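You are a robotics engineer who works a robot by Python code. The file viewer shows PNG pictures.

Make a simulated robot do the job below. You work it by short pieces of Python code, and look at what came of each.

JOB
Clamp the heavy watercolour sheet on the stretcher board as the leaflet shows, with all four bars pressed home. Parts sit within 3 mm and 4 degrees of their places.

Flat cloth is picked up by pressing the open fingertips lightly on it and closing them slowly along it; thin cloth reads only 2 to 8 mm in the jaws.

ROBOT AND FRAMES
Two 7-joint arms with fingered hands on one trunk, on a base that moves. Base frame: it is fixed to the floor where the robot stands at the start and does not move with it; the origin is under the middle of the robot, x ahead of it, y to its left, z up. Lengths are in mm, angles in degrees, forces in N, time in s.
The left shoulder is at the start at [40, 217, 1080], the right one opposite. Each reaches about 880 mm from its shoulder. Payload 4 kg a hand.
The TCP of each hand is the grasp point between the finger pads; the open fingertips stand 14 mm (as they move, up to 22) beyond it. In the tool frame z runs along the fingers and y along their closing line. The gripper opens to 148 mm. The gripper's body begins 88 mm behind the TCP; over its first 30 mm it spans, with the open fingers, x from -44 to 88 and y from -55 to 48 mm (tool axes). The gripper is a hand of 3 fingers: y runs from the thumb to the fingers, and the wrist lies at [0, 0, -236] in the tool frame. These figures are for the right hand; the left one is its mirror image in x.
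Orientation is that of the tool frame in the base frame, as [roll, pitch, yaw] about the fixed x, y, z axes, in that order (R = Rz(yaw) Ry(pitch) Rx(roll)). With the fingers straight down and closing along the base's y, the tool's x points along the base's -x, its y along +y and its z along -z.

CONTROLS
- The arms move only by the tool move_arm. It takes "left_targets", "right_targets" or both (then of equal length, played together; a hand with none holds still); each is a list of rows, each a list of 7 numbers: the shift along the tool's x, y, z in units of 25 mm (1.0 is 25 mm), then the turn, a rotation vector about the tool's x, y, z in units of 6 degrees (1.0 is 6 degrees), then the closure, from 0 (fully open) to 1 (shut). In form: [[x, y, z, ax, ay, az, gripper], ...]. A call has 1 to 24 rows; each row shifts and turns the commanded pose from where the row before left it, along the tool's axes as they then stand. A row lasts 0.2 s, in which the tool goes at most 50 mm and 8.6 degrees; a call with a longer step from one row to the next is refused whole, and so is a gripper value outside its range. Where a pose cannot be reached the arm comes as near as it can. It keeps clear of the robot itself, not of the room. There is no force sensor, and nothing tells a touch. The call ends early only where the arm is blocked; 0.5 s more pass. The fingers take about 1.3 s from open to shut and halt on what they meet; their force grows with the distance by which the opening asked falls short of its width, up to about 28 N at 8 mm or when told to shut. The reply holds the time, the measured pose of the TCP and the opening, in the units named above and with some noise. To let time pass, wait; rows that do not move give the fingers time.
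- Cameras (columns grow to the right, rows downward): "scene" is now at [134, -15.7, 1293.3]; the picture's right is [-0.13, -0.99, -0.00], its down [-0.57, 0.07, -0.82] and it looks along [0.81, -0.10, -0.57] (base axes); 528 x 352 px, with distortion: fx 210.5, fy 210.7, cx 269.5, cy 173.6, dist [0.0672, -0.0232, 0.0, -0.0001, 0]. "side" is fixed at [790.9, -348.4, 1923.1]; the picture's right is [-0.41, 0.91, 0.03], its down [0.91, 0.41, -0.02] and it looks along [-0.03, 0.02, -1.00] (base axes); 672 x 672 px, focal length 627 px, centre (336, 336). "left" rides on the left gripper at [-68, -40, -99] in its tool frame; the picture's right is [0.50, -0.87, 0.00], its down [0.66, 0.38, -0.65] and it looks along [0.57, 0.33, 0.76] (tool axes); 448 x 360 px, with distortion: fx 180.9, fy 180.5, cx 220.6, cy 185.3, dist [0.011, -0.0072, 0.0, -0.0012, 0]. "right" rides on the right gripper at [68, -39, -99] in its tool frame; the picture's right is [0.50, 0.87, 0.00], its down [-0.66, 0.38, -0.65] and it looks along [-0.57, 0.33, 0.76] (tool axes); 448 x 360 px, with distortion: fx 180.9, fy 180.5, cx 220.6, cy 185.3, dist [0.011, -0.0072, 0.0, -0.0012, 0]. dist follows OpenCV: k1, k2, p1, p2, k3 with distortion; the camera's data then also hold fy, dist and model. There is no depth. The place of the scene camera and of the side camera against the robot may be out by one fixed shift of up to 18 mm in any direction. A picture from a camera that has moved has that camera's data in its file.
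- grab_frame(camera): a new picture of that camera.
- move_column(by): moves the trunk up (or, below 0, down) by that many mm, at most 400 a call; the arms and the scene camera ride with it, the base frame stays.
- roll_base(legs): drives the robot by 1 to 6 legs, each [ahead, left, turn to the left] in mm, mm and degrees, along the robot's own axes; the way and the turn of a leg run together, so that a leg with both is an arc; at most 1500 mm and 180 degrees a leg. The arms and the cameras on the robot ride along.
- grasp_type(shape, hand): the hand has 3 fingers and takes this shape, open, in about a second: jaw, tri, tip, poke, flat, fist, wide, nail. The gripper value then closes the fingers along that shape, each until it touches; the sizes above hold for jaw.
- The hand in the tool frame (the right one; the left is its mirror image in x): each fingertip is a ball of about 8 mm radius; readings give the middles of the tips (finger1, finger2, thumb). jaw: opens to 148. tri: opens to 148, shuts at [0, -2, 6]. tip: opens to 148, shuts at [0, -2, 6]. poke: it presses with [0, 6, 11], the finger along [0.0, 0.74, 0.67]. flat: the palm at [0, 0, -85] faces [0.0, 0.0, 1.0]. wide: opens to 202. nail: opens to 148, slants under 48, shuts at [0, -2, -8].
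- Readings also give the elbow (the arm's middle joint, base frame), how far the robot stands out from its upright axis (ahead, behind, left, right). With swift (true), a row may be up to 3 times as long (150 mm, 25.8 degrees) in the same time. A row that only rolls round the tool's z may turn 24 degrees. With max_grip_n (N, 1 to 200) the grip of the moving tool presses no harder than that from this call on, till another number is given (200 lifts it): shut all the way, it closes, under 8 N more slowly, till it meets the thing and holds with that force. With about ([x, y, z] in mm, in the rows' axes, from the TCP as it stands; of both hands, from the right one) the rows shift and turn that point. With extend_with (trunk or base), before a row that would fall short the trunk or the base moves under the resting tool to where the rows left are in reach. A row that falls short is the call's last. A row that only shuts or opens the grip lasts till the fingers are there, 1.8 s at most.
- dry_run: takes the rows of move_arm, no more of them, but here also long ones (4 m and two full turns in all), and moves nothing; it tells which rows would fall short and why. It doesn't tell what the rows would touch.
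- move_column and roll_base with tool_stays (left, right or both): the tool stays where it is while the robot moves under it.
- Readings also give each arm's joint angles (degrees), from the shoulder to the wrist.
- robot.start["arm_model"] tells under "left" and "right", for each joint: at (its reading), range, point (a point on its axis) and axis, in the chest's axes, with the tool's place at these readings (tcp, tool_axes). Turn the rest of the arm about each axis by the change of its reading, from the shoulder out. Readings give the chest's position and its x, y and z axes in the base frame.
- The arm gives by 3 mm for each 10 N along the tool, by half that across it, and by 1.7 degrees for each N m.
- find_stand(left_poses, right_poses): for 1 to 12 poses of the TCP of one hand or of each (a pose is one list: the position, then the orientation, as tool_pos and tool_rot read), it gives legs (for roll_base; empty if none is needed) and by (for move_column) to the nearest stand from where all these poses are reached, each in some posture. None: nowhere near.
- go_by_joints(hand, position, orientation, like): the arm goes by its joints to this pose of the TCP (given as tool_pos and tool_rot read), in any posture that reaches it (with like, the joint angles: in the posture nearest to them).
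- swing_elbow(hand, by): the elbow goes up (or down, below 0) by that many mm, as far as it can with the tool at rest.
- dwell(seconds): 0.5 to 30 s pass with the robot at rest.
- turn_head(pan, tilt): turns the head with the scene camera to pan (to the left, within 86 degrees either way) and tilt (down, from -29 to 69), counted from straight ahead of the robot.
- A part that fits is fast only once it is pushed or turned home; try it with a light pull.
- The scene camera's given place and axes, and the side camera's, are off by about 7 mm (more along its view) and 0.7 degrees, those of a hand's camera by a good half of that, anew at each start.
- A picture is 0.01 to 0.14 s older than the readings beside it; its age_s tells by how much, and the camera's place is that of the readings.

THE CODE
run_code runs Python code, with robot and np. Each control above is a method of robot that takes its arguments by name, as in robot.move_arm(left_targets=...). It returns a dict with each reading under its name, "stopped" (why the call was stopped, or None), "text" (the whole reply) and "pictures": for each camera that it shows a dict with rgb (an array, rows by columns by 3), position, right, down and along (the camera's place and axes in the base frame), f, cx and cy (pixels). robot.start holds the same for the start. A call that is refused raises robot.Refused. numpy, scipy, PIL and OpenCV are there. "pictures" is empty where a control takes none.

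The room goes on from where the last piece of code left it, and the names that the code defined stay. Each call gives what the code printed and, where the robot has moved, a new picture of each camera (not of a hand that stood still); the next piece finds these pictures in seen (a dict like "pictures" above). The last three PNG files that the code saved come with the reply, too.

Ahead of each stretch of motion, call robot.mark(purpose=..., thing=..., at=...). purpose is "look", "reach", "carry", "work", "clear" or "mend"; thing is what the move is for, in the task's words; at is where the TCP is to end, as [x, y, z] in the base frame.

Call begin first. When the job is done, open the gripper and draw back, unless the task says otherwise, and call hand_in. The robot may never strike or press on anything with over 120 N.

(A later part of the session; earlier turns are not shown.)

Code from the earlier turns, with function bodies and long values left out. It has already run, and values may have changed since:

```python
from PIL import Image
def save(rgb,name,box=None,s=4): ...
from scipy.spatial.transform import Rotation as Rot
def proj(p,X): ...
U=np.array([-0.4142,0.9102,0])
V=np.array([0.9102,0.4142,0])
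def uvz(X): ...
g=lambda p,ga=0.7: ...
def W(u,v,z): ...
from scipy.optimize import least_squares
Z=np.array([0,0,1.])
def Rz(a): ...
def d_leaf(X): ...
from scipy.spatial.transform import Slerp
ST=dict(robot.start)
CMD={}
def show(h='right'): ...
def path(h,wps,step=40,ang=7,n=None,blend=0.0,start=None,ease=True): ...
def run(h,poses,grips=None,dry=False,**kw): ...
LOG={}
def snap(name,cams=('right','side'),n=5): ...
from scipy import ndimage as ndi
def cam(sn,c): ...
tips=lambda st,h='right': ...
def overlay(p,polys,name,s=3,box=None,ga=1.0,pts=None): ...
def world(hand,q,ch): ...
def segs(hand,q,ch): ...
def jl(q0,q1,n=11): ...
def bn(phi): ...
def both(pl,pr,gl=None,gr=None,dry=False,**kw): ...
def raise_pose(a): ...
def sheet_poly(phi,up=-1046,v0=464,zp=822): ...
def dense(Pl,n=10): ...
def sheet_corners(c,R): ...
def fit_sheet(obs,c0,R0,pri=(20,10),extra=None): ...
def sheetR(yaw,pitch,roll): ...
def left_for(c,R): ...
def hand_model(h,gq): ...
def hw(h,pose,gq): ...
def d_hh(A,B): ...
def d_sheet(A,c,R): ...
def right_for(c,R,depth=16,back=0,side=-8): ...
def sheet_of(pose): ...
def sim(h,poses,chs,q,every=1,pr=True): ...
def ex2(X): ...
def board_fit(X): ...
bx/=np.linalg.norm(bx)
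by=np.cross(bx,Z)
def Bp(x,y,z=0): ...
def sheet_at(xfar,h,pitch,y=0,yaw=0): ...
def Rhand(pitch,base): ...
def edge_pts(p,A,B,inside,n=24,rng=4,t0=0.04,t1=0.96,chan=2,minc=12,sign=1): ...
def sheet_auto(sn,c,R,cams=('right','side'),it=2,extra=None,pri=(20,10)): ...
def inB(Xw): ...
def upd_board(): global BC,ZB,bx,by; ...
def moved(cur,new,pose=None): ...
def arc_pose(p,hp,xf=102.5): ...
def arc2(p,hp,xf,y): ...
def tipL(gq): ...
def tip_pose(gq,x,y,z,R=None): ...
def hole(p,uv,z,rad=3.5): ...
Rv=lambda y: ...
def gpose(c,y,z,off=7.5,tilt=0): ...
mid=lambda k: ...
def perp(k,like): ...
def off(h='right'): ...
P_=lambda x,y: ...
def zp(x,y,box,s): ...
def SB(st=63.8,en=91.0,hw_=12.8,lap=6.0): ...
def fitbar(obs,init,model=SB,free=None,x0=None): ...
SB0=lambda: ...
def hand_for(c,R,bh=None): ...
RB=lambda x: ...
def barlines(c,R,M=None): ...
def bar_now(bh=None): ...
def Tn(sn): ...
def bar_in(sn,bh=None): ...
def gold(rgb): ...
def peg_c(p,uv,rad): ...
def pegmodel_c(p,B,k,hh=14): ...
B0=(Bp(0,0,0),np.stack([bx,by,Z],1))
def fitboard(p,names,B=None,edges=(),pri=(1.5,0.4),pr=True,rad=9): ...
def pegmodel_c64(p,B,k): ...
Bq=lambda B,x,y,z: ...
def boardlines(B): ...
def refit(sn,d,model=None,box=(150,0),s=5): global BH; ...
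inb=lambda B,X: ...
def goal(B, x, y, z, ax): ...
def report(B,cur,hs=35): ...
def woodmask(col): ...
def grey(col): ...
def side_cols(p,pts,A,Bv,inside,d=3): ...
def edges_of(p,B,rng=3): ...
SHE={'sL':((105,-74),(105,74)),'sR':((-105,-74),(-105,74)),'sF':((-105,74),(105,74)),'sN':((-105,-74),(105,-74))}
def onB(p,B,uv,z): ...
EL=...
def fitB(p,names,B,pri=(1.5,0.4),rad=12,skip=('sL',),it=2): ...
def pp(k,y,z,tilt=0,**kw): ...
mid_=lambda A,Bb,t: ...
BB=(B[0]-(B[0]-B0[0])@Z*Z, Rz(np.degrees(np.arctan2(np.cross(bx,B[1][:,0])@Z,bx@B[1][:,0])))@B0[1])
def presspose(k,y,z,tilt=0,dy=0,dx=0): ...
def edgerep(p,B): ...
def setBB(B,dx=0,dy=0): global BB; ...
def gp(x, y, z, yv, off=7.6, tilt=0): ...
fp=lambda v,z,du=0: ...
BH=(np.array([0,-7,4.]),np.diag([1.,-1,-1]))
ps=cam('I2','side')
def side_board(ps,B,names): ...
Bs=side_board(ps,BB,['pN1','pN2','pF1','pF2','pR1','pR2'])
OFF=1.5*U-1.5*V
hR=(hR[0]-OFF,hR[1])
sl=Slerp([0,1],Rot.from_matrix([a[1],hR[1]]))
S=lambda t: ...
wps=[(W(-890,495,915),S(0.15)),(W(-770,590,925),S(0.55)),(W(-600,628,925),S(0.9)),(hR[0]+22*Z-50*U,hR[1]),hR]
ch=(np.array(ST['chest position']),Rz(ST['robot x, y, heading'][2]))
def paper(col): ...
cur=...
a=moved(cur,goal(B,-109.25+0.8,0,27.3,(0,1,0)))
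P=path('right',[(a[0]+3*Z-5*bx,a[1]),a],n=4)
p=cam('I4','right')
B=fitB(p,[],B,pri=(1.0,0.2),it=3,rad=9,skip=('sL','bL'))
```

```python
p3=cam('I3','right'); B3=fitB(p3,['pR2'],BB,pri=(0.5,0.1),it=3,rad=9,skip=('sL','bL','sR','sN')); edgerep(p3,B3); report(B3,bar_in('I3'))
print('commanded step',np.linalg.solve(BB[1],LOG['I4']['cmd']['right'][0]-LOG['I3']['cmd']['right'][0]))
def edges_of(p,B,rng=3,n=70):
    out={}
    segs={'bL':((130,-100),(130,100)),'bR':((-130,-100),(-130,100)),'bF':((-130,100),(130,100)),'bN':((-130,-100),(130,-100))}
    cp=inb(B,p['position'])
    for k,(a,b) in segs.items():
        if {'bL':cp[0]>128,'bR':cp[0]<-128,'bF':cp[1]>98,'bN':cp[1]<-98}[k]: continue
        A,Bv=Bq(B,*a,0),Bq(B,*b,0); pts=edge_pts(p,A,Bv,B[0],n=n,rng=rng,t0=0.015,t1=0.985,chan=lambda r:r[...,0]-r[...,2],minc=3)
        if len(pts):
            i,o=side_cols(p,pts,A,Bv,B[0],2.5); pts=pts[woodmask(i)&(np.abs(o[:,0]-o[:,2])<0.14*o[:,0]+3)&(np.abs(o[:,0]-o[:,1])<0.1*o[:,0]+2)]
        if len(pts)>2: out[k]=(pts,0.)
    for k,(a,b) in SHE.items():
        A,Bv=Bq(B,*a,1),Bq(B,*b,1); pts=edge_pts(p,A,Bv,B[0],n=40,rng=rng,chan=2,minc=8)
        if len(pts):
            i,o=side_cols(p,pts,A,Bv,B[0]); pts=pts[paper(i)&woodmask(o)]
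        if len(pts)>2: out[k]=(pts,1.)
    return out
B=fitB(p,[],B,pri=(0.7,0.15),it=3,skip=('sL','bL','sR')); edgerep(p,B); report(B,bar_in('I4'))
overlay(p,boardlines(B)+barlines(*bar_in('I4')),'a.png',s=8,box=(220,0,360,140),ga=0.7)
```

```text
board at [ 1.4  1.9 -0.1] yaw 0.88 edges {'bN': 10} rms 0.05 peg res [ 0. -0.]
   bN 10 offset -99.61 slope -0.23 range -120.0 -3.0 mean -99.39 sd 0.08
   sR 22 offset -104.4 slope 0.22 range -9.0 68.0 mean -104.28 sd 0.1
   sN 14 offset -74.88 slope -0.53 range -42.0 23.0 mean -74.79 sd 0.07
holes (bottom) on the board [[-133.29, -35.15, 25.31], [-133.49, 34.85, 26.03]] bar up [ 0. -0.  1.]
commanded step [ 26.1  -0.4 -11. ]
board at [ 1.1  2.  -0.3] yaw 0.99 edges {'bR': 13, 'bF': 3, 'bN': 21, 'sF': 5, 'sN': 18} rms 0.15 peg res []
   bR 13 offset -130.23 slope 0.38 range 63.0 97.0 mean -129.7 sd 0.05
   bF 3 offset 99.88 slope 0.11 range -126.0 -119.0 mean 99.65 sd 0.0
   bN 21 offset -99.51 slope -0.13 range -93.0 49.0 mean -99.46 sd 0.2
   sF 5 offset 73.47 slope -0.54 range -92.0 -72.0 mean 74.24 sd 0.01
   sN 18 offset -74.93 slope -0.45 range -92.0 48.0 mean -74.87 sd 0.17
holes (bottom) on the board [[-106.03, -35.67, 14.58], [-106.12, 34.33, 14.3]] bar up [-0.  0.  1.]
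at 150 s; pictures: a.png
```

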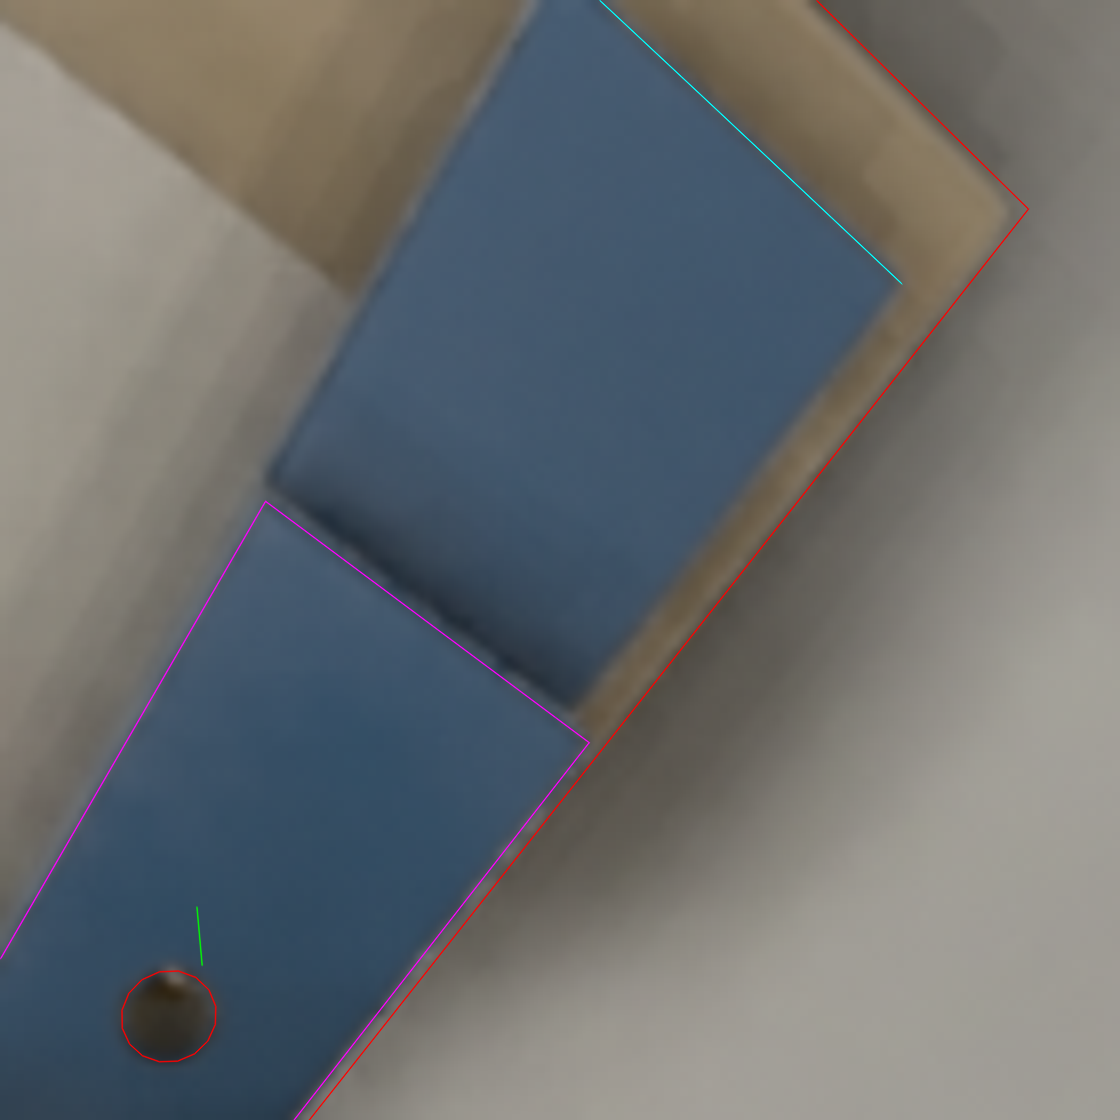

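```python
a=CMD['right']; a=(a[0]-2.9*B[1][:,0]+0.6*B[1][:,1],a[1])
r=run('right',[a,a])
s=snap('I5',('right',),6); p=cam('I5','right')
B=fitB(p,[],B,pri=(0.7,0.15),it=3,skip=('sL','bL','sR')); edgerep(p,B); report(B,bar_in('I5'))
overlay(p,boardlines(B)+barlines(*bar_in('I5')),'a.png',s=8,box=(220,0,360,140),ga=0.7)
save(g(p,0.6)['rgb'] if isinstance(g(p,0.6),dict) else g(p,0.6),'b.png',(223,109,259,145),16)
```

```text
board at [-11.1   1.1   0.2] yaw 0.97 edges {'bF': 4, 'bN': 21, 'sF': 5, 'sN': 17} rms 0.24 peg res []
   bF 3 offset 100.64 slope 0.49 range -115.0 -108.0 mean 99.68 sd 0.01
   bN 21 offset -99.52 slope -0.23 range -86.0 57.0 mean -99.44 sd 0.48
   sF 4 offset 73.58 slope -0.54 range -77.0 -62.0 mean 74.24 sd 0.01
   sN 17 offset -74.95 slope -0.47 range -82.0 53.0 mean -74.95 sd 0.11
holes (bottom) on the board [[-97.17, -35.51, 14.44], [-97.25, 34.49, 14.2]] bar up [-0.  0.  1.]
at 150 s; pictures: scene, side, a.png, b.png
```

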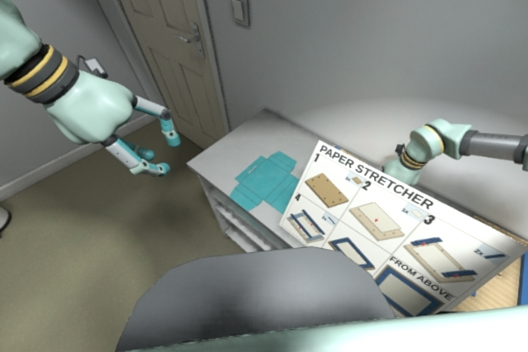

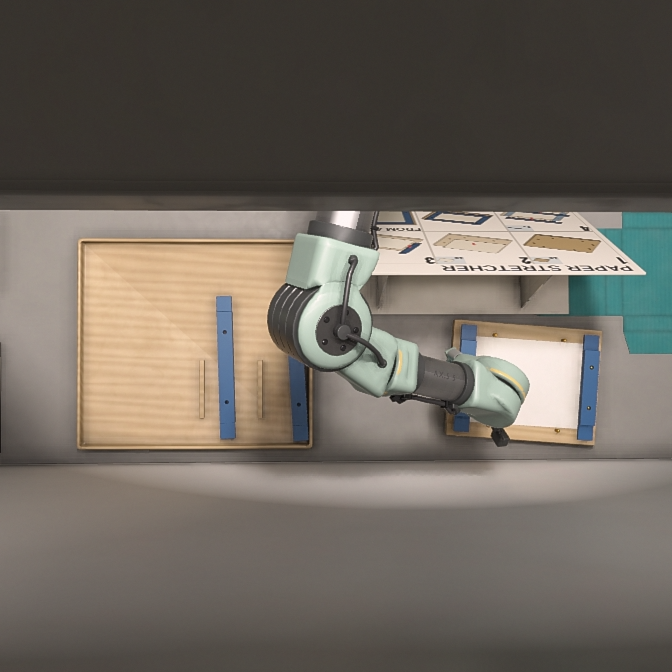

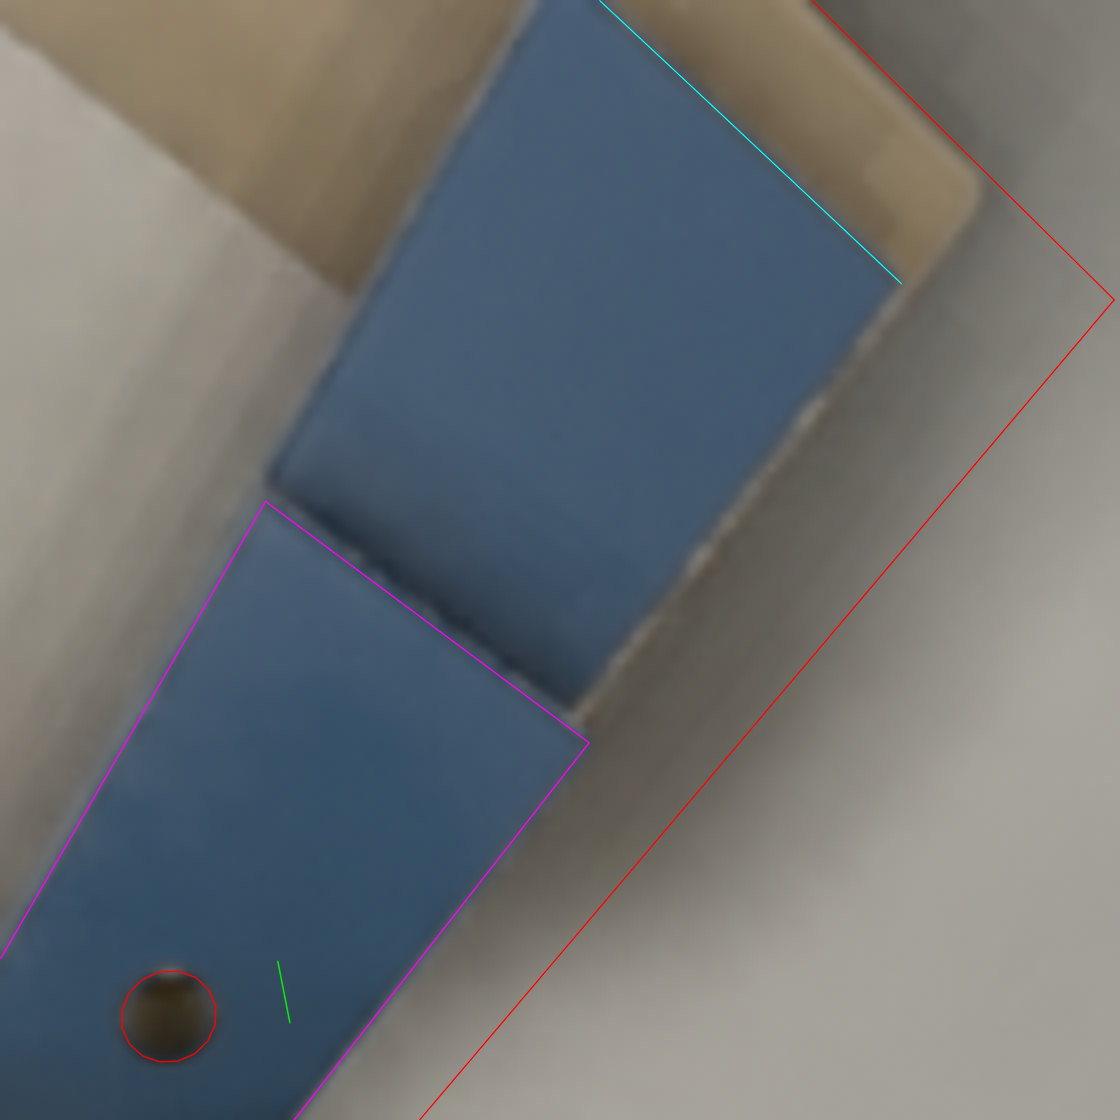

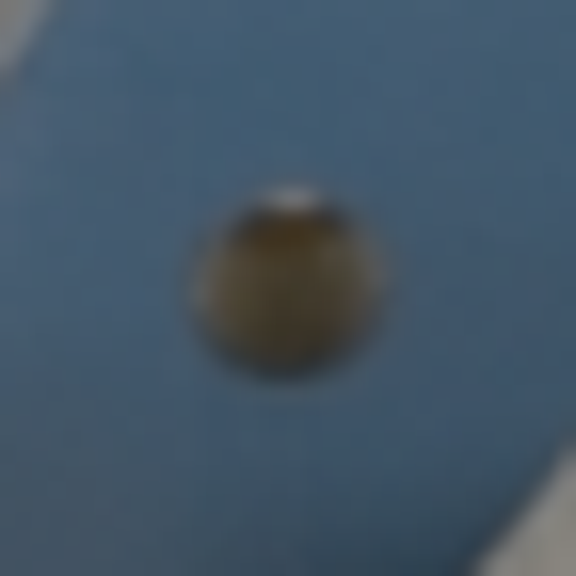

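```python
def fitB(p,names,B,pri=(1.5,0.4),rad=12,skip=('sL',),it=2,pts=()):
    for n_ in range(it):
        cs={k:peg_c(p,pegmodel_c64(p,B,k),rad) for k in names}; E={k:v for k,v in edges_of(p,B,4 if n_==0 else 2).items() if k not in skip}
        def un(x): return B[0]+x[0]*bx+x[1]*by+x[2]*Z, Rot.from_rotvec(np.radians(x[3]*bx+x[4]*by+x[5]*Z)).as_matrix()@B[1]
        def f(x):
            b=un(x); e=[(pegmodel_c64(p,b,k)-cs[k])/0.3 for k in names]+[(proj(p,Bq(b,*X_))[0]-uv)/0.3 for X_,uv in pts]
            for k,(q_,z) in E.items():
                a,o,sl=EL[k]; Q=onB(p,b,q_,z); d=np.linalg.norm(b[0]+Q@b[1].T-p['position'],axis=1)
                e.append((Q[:,a]-o-np.radians(sl)*Q[:,1-a])/(0.6*(d/150)**2))
            tl=np.cross(Z,b[1][:,2])
            return np.concatenate(e+[x[:2]/5,[x[2]/pri[0]],np.degrees(tl[:2])/0.25,[x[5]/pri[1]]])
        s=least_squares(f,np.zeros(6),loss='soft_l1'); B=un(s.x)
    print('board at',inB(B[0]).round(2),'yaw',np.degrees(np.arctan2(B[1][:,0]@by,B[1][:,0]@bx)).round(2),'edges',{k:len(v[0]) for k,v in E.items()},'rms',np.sqrt(np.mean(s.fun**2)).round(2),'pt res',(s.fun[:2*len(names)+2*len(pts)]*.3).round(1))
    return B
p4=cam('I4','right'); B4=fitB(p4,[],BB,pri=(0.7,0.15),it=3,skip=('sL','bL','sR')); report(B4,bar_in('I4'))
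c4=proj(p4,Bq(B4,-129.7,99.65,0))[0]
def shift_patch(pa,pb,c,w=7,rng=7):
    gx,gy=np.meshgrid(np.arange(-w,w+.1,.5),np.arange(-w,w+.1,.5)); F=lambda p:(p['rgb'][...,0]-p['rgb'][...,2])
    A=ndi.map_coordinates(F(pa),[c[1]+gy,c[0]+gx],order=3); Fb=F(pb)
    s_=least_squares(lambda d:(ndi.map_coordinates(Fb,[c[1]+d[1]+gy,c[0]+d[0]+gx],order=3)-A).ravel(),rng,loss='soft_l1',f_scale=3); return s_.x
d=shift_patch(p4,p,c4+[1,0],5,[-3.6,-2.2]); print(d)
B=fitB(p,[],B4,pri=(0.7,0.15),it=3,skip=('sL','bL','sR'),pts=[((-129.7,99.65,0),c4+d)]); report(B,bar_in('I5'))
```

```text
board at [ 1.   1.9 -0.4] yaw 0.95 edges {'bR': 13, 'bF': 3, 'bN': 21, 'sF': 5, 'sN': 18} rms 0.35 pt res []
holes (bottom) on the board [[-105.92, -35.69, 14.62], [-106.07, 34.31, 14.35]] bar up [-0.  0.  1.]
[-3.2 -3. ]
board at [0.1 1.1 0.1] yaw 0.83 edges {'bF': 3, 'bN': 21, 'sF': 3, 'sN': 16} rms 0.25 pt res [-0.  0.]
holes (bottom) on the board [[-108.26, -35.55, 14.4], [-108.5, 34.45, 14.11]] bar up [-0.  0.  1.]
at 150 s; pictures: none, as the robot has not moved
```

```python
a=CMD['right']; a=(a[0]-0.7*B[1][:,0]+0.6*B[1][:,1],a[1])
r=run('right',[(a[0]-z*Z,a[1]) for z in (0.5,2.5,4.5,7,9)]); show('right')
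s=snap('I6',('right',),6); p=cam('I6','right')
B=fitB(p,[],B,pri=(0.7,0.15),it=3,skip=('sL','bL','sR')); report(B,bar_in('I6'))
overlay(p,boardlines(B)+barlines(*bar_in('I6')),'a.png',s=5,box=(150,0,370,240),ga=0.8)
```

```text
t 151.8 right uvz [-405.3  629.1  859.2] err uvz [ 2.  -1.6  0.7] rot err [ 0.1 -0.1 -0.1] w 32.9 
  tips [[8.6, 11.5, 1.6], [-7.7, 11.1, 1.0], [0.0, -26.1, 5.1]] 
  q [80.4, 64.0, -111.4, 91.8, -111.4, 66.9, -29.6] elbow [-644.6  543.2 1238. ] chest z 1277.3
board at [ 0.1  0.3 -0.2] yaw 0.83 edges {'bR': 14, 'bF': 3, 'bN': 22, 'sF': 4, 'sN': 18} rms 0.16 pt res []
holes (bottom) on the board [[-108.81, -34.45, 6.04], [-109.08, 35.55, 5.7]] bar up [-0.  0.  1.]
at 152 s; pictures: scene, right, side, a.png
```

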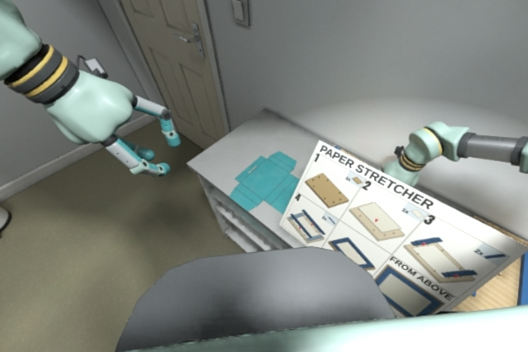

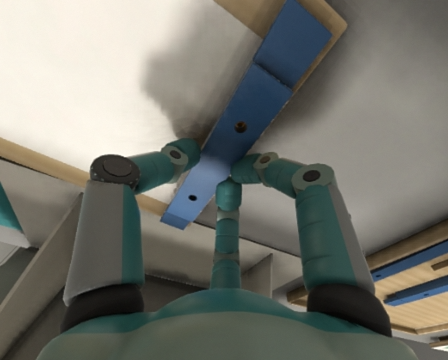

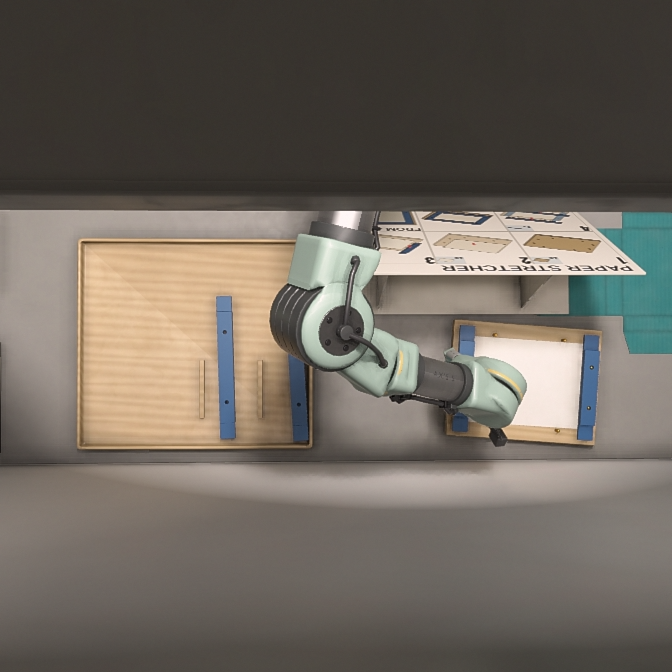

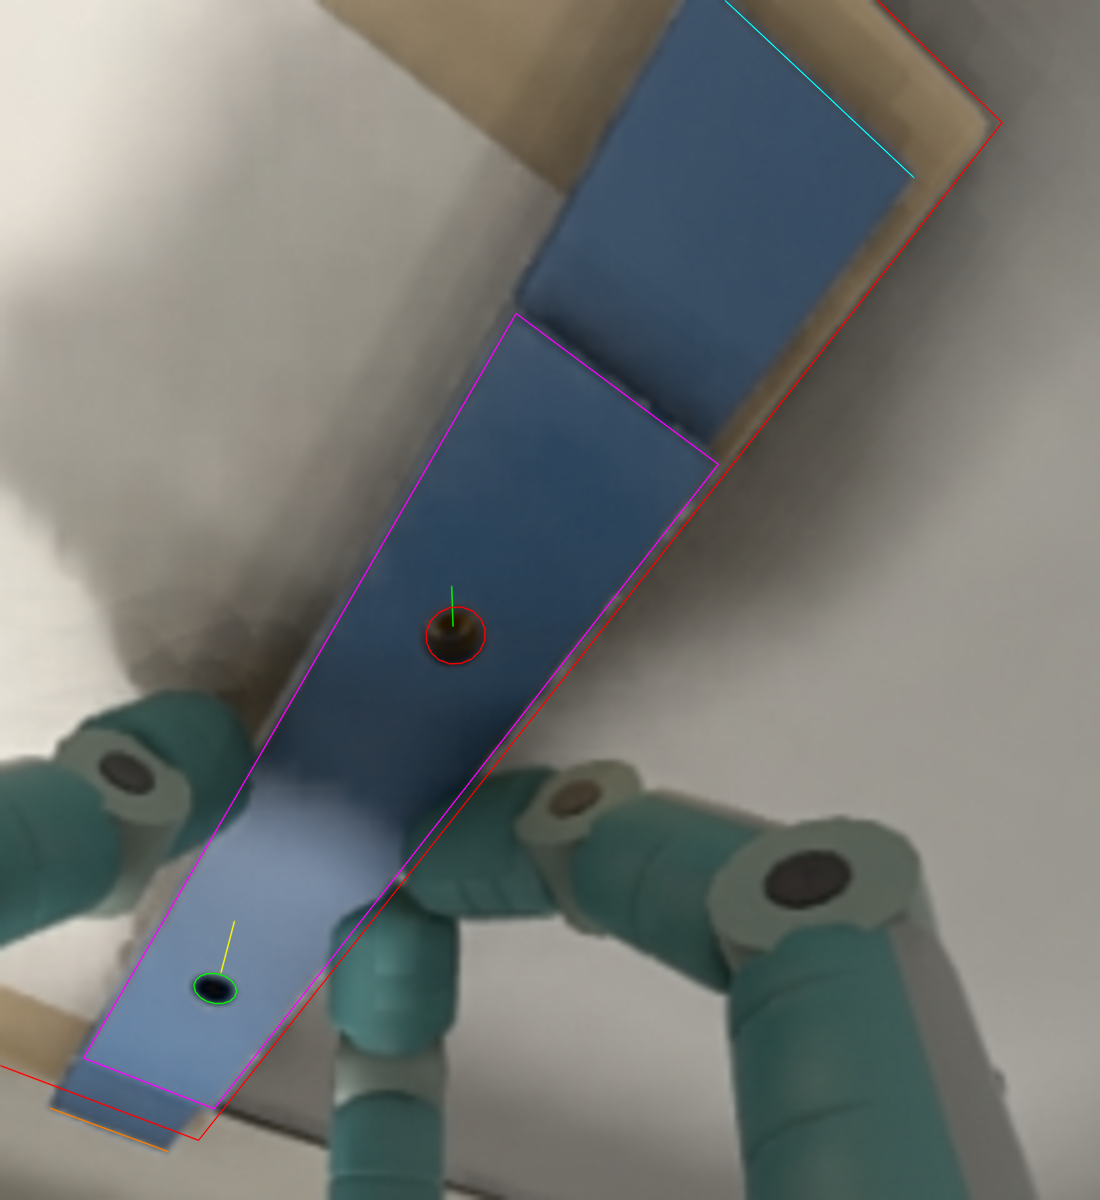

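```python
setBB(B,0.5,0.5); o=Tn('I6')[0]-CMD['right'][0]; print(uvz(o)); OFF=1.5*U-2*V-0.3*Z
yv=-BB[1][:,0]
p_,R=CMD['right']
r=run('right',[(p_-z*Z,R) for z in (2.5,4.8)])
robot.mark(purpose='work',thing='short bar (press it home over each peg)',at=[float(x) for x in presspose('pR1',yv,22)[0]])
p_,R=CMD['right']; a=pp('pR1',yv,29); up=(p_+20*Z,R)
P=[(p_+0.5*Z,R),(p_+1.5*Z,R),(p_+6*Z,R),(p_+15*Z,R),mid_(up,a,0.2),mid_(up,a,0.55),mid_(up,a,0.9),a,pp('pR1',yv,27),pp('pR1',yv,26)]
r=run('right',P,[0.69,0.69,0.69,0.7,0.9,1,1,1,1,1],max_grip_n=200); show('right')
print(np.array([inb(BB,t) for t in tips(ST)]))
s=snap('I7',('right',),4); save(s['right']['rgb'],'a.png',(150,0,370,240),5)
```

```text
[ 1.7 -1.9 -0.5]
t 155.8 right uvz [-394.4  594.6  868.5] err uvz [ 1.7 -2.4 -2.2] rot err [ 0.1 -0.2 -0.1] w 0.3 
  tips [[4.9, 4.2, 5.6], [-4.6, 4.0, 5.3], [-0.1, -5.6, 5.7]] 
  q [82.8, 62.6, -112.8, 100.3, -119.6, 72.8, -20.0] elbow [-640.2  546.1 1242.3] chest z 1277.3
[[-112.3  -30.5   24.5]
 [-112.1  -40.    24.8]
 [-102.5  -35.6   24.4]]
at 156 s; pictures: scene, right, side, a.png
```

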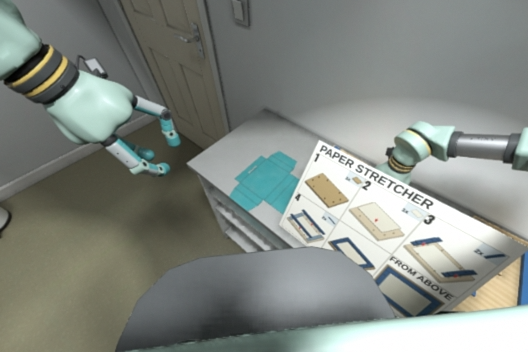

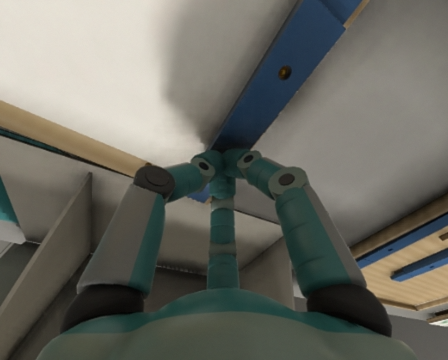

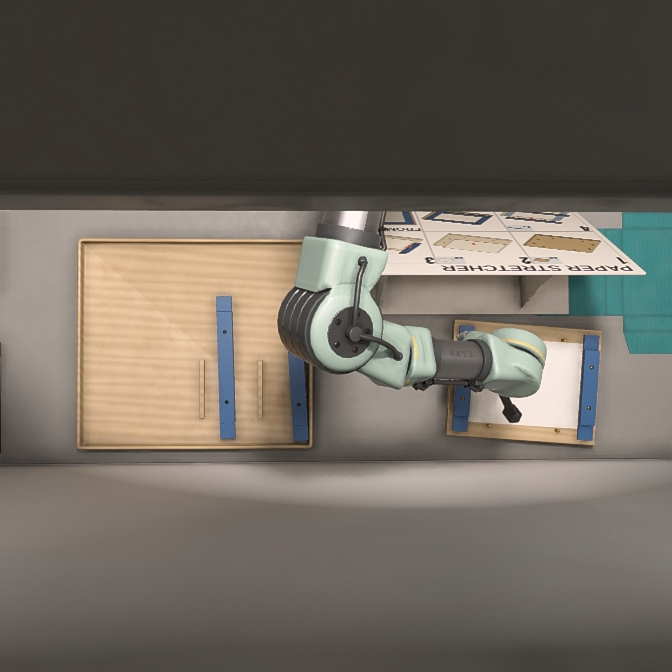

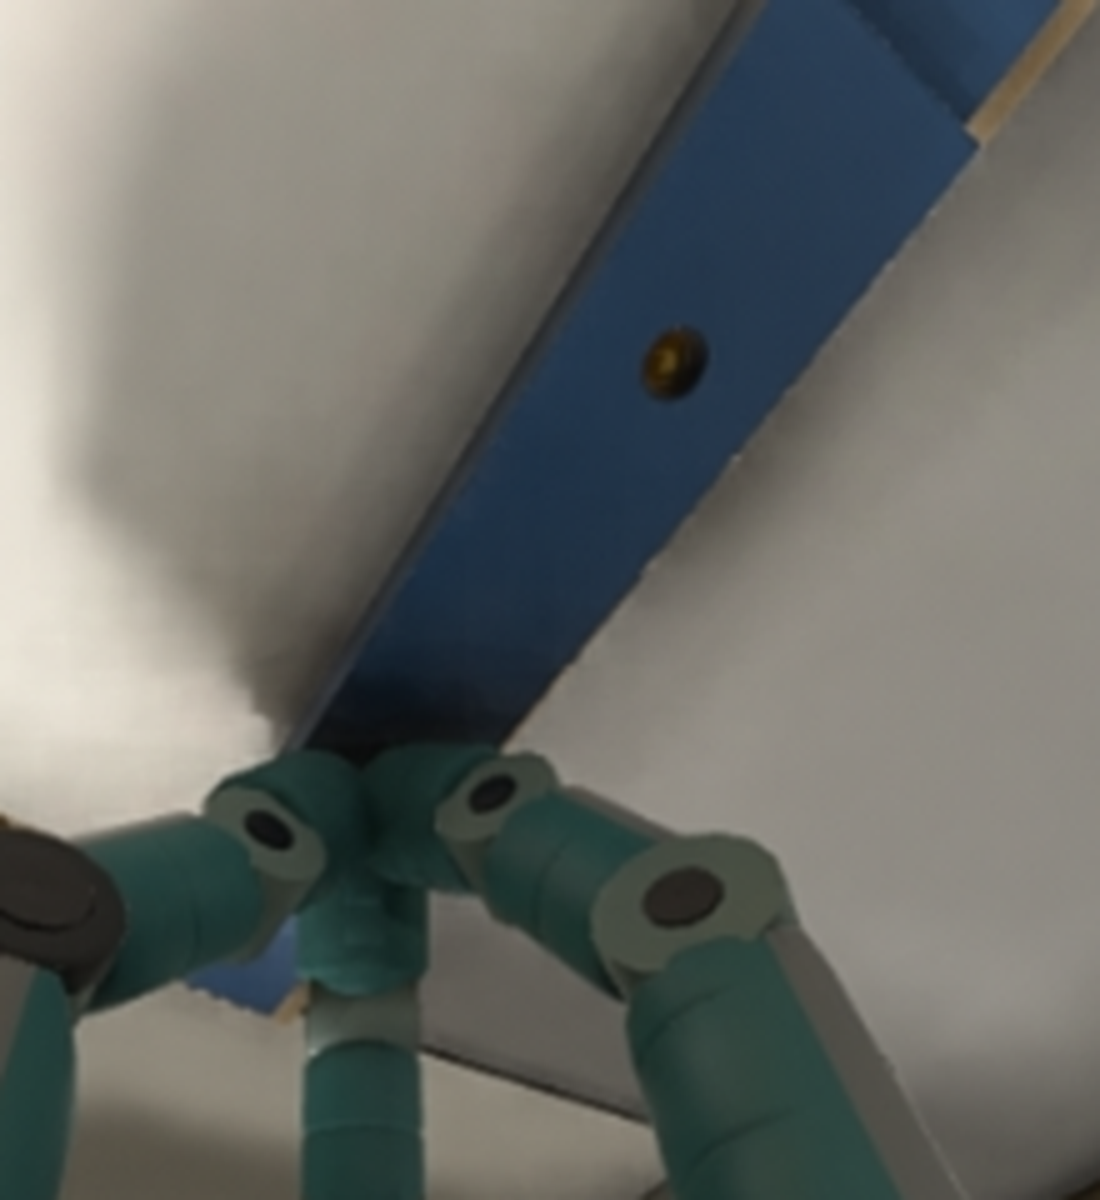

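```python
OFF=1.5*U-2*V-0.5*Z
r=run('right',[pp('pR1',yv,z) for z in (22,18,14,10,10)],1.0); show('right'); print(np.array([inb(BB,t) for t in tips(ST)]))
s=snap('I8',('right',),4); save(s['right']['rgb'],'a.png',(150,0,370,240),5)
a=CMD['right']
P=[(a[0]+8*Z,a[1]),(a[0]+17*Z,a[1])]+[pp('pR1',yv,z,dy=d) for d,z in((14,30),(42,31),(64,29),(70,26))]+[pp('pR2',yv,z) for z in(22,18,14,10,10)]
r=run('right',P,1.0); show('right'); print(np.array([inb(BB,t) for t in tips(ST)]))
s=snap('I9',('right','side'),6); p=cam('I9','right')
B=fitB(p,[],BB,pri=(1,0.4),it=3,skip=('sL','bL','sR')); edgerep(p,B)
overlay(p,boardlines(B)+barlines(*goal(B,-109.25,0,13.3,(0,1,0))),'b.png',s=7,box=(150,60,320,260),ga=0.8)
```

```text
t 157.0 right uvz [-393.6  595.2  867.6] err uvz [ 2.6 -1.9 12.7] rot err [0.1 0.1 0.2] w 0.3 
  tips [[4.9, 4.2, 5.6], [-4.6, 4.0, 5.3], [0.0, -4.7, 4.6]] 
  q [82.0, 62.0, -112.5, 99.2, -119.5, 72.4, -20.0] elbow [-634.8  544.6 1238.4] chest z 1277.2
[[-111.4  -30.1   23.6]
 [-111.2  -39.6   23.9]
 [-102.5  -35.    24.6]]
t 159.4 right uvz [-399.2  665.8  868.3] err uvz [ 2.3 -1.1 13.4] rot err [0.2 0.1 0.2] w 0.3 
  tips [[4.9, 4.2, 5.6], [-4.6, 4.0, 5.3], [0.0, -4.7, 4.6]] 
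  q [81.3, 59.4, -110.6, 82.1, -110.8, 72.2, -36.6] elbow [-617.2  546.5 1235.8] chest z 1277.2
[[-111.6   40.7   24.3]
 [-111.4   31.2   24.6]
 [-102.7   35.9   25.3]]
board at [ 0.7  1.8 -0.7] yaw 0.86 edges {'bR': 20, 'bN': 27, 'sF': 17, 'sN': 20} rms 0.26 pt res []
   bR 20 offset -129.61 slope -0.11 range -96.0 97.0 mean -129.69 sd 0.35
   bN 27 offset -99.52 slope -0.01 range -42.0 53.0 mean -99.52 sd 0.14
   sF 17 offset 73.72 slope -0.36 range -92.0 -2.0 mean 74.01 sd 0.07
   sN 20 offset -75.0 slope -0.55 range -47.0 47.0 mean -75.0 sd 0.23
at 159 s; pictures: scene, right, side, a.png, b.png
```

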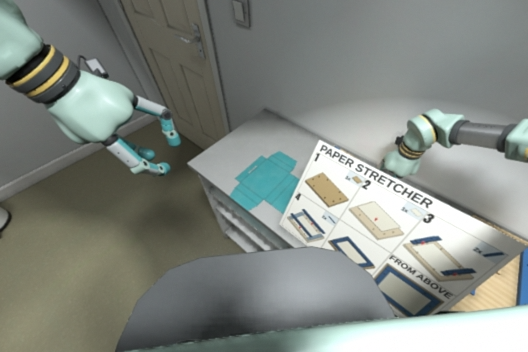

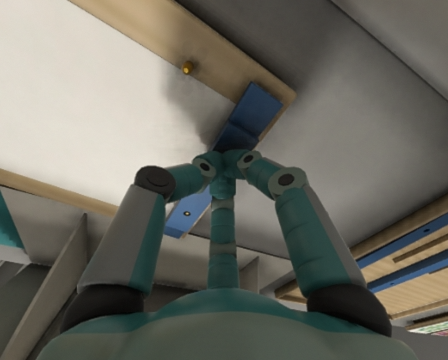

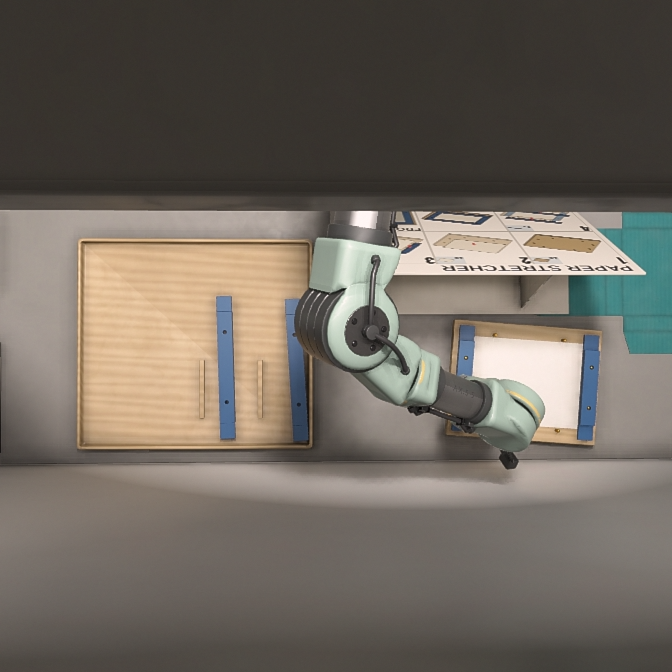

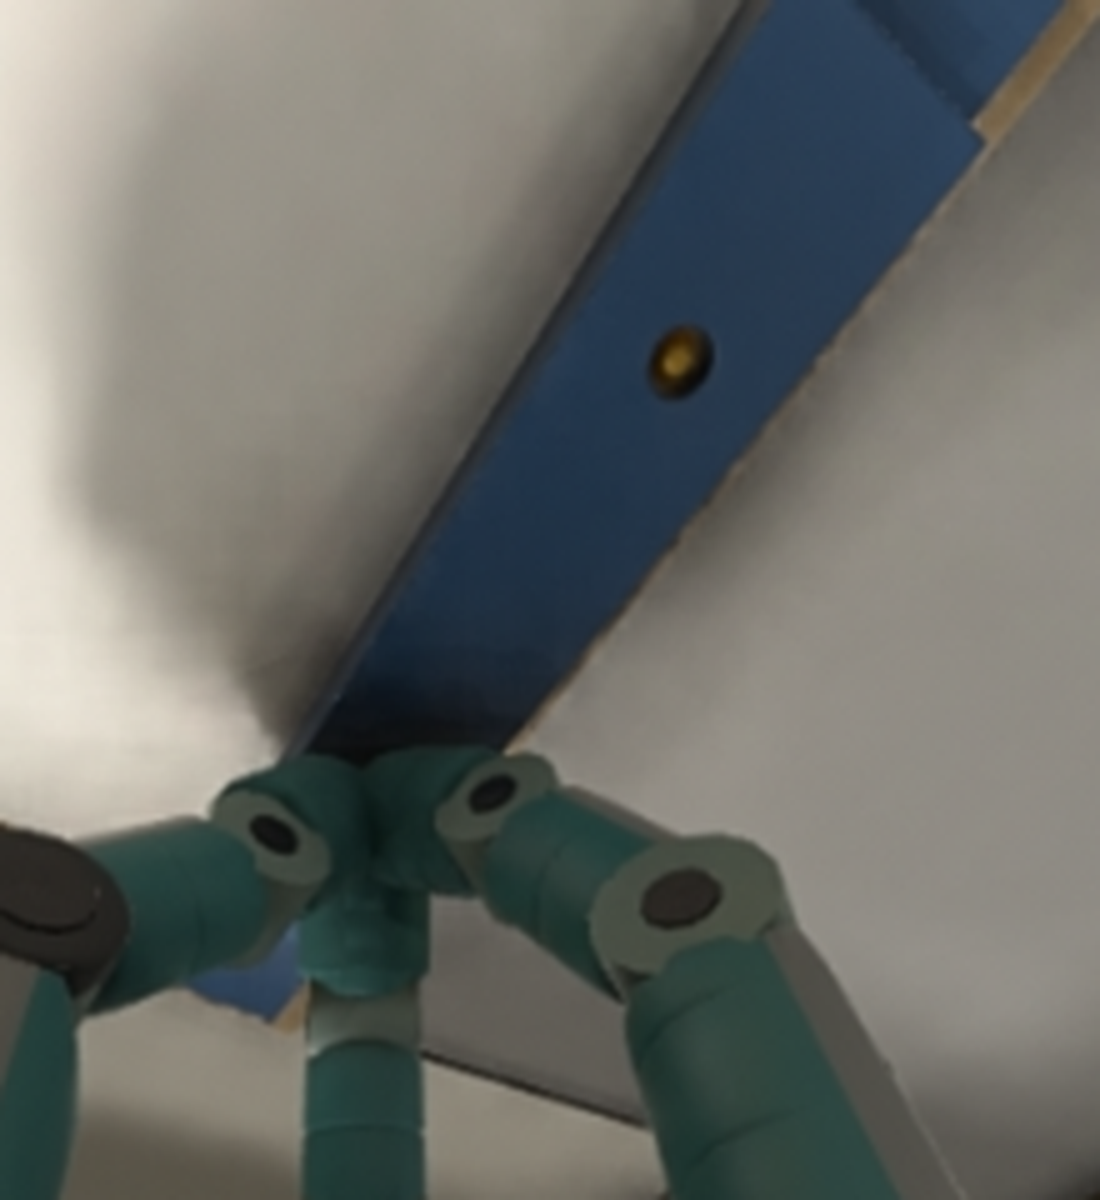

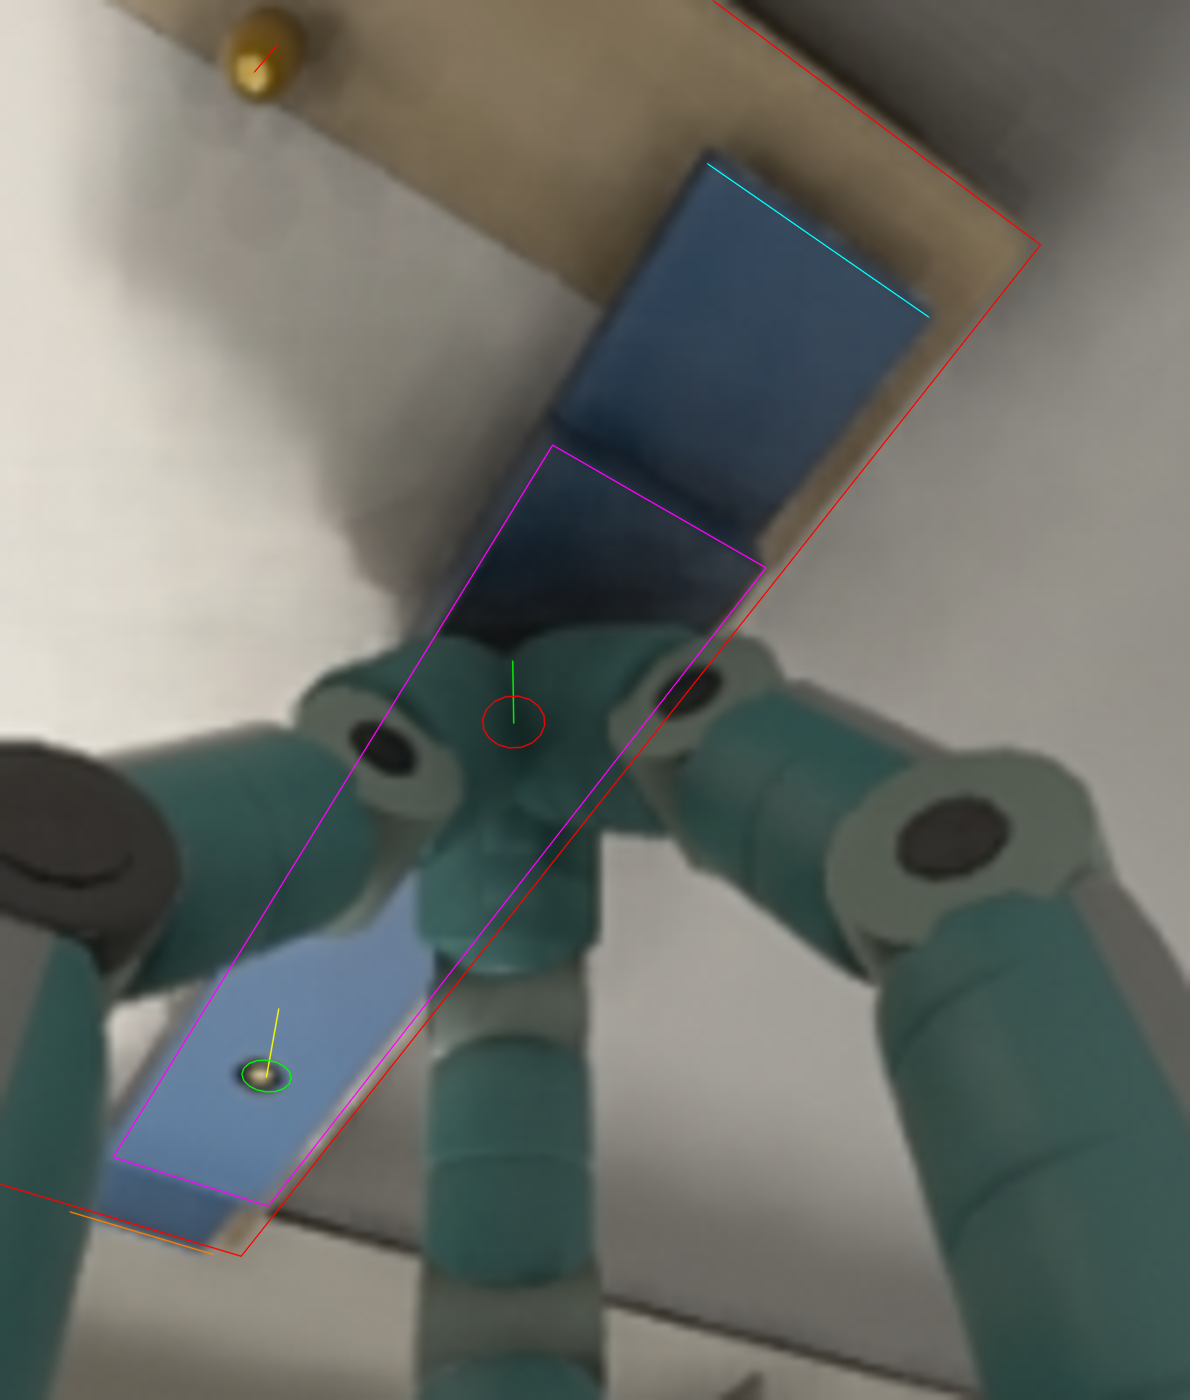

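```python
setBB(B,0.5,-0.5)
tiles=[]
for sn in ('I9','I8','G1','G6','I0','I3'):
    if 'side' not in LOG[sn]: continue
    ps=cam(sn,'side'); T=Tn(sn); w=T[0]-236*T[1][:,2]; el=np.array(LOG[sn]['st']['right_elbow']); d=uvz(w)-uvz(el)
    print(sn,'wrist',uvz(w),'forearm angle',np.degrees(np.arctan2(d[1],d[0])).round(),'q',LOG[sn]['st']['right_joint angles'])
    th=np.linspace(0,2*np.pi,60); c=proj(ps,w)[0]; x0,y0=int(c[0])-75,int(c[1])-75
    overlay(ps,[np.array([w+r_*(np.cos(t)*U+np.sin(t)*V) for t in th]) for r_ in(40,50,60)],'t.png',s=3.5,box=(x0,y0,x0+150,y0+150)); tiles.append(np.array(Image.open('t.png').convert('RGB')))
Image.fromarray(np.vstack([np.hstack(tiles[:2]),np.hstack(tiles[2:4])])).save('a.png')
# wall foot, from the hand camera
p=cam('I9','right'); overlay(p,[dense(np.array([W(-700,775,819),W(-200,775,819)])),dense(np.array([W(-700,765,819),W(-200,765,819)]))],'b.png',s=2.5)
```

```text
I9 wrist [-399.8  665.6 1103.4] forearm angle 29.0 q [81.3, 59.4, -110.6, 82.1, -110.8, 72.2, -36.6]
G1 wrist [-743.5  485.9 1121.4] forearm angle -13.0 q [86.4, 81.5, -123.6, 131.6, -138.3, 75.0, -2.2]
G6 wrist [-493.4  591.2 1182.8] forearm angle 19.0 q [93.0, 81.3, -112.1, 113.1, -126.3, 80.9, -36.9]
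I0 wrist [-935.9  419.5 1119.3] forearm angle 94.0 q [91.7, 142.2, -119.7, 97.9, -116.1, 72.7, -18.5]
I3 wrist [-440.3  630.9 1113.5] forearm angle 22.0 q [80.7, 68.4, -109.0, 96.5, -115.3, 71.0, -30.0]
at 159 s; pictures: t.png, a.png, b.png
```

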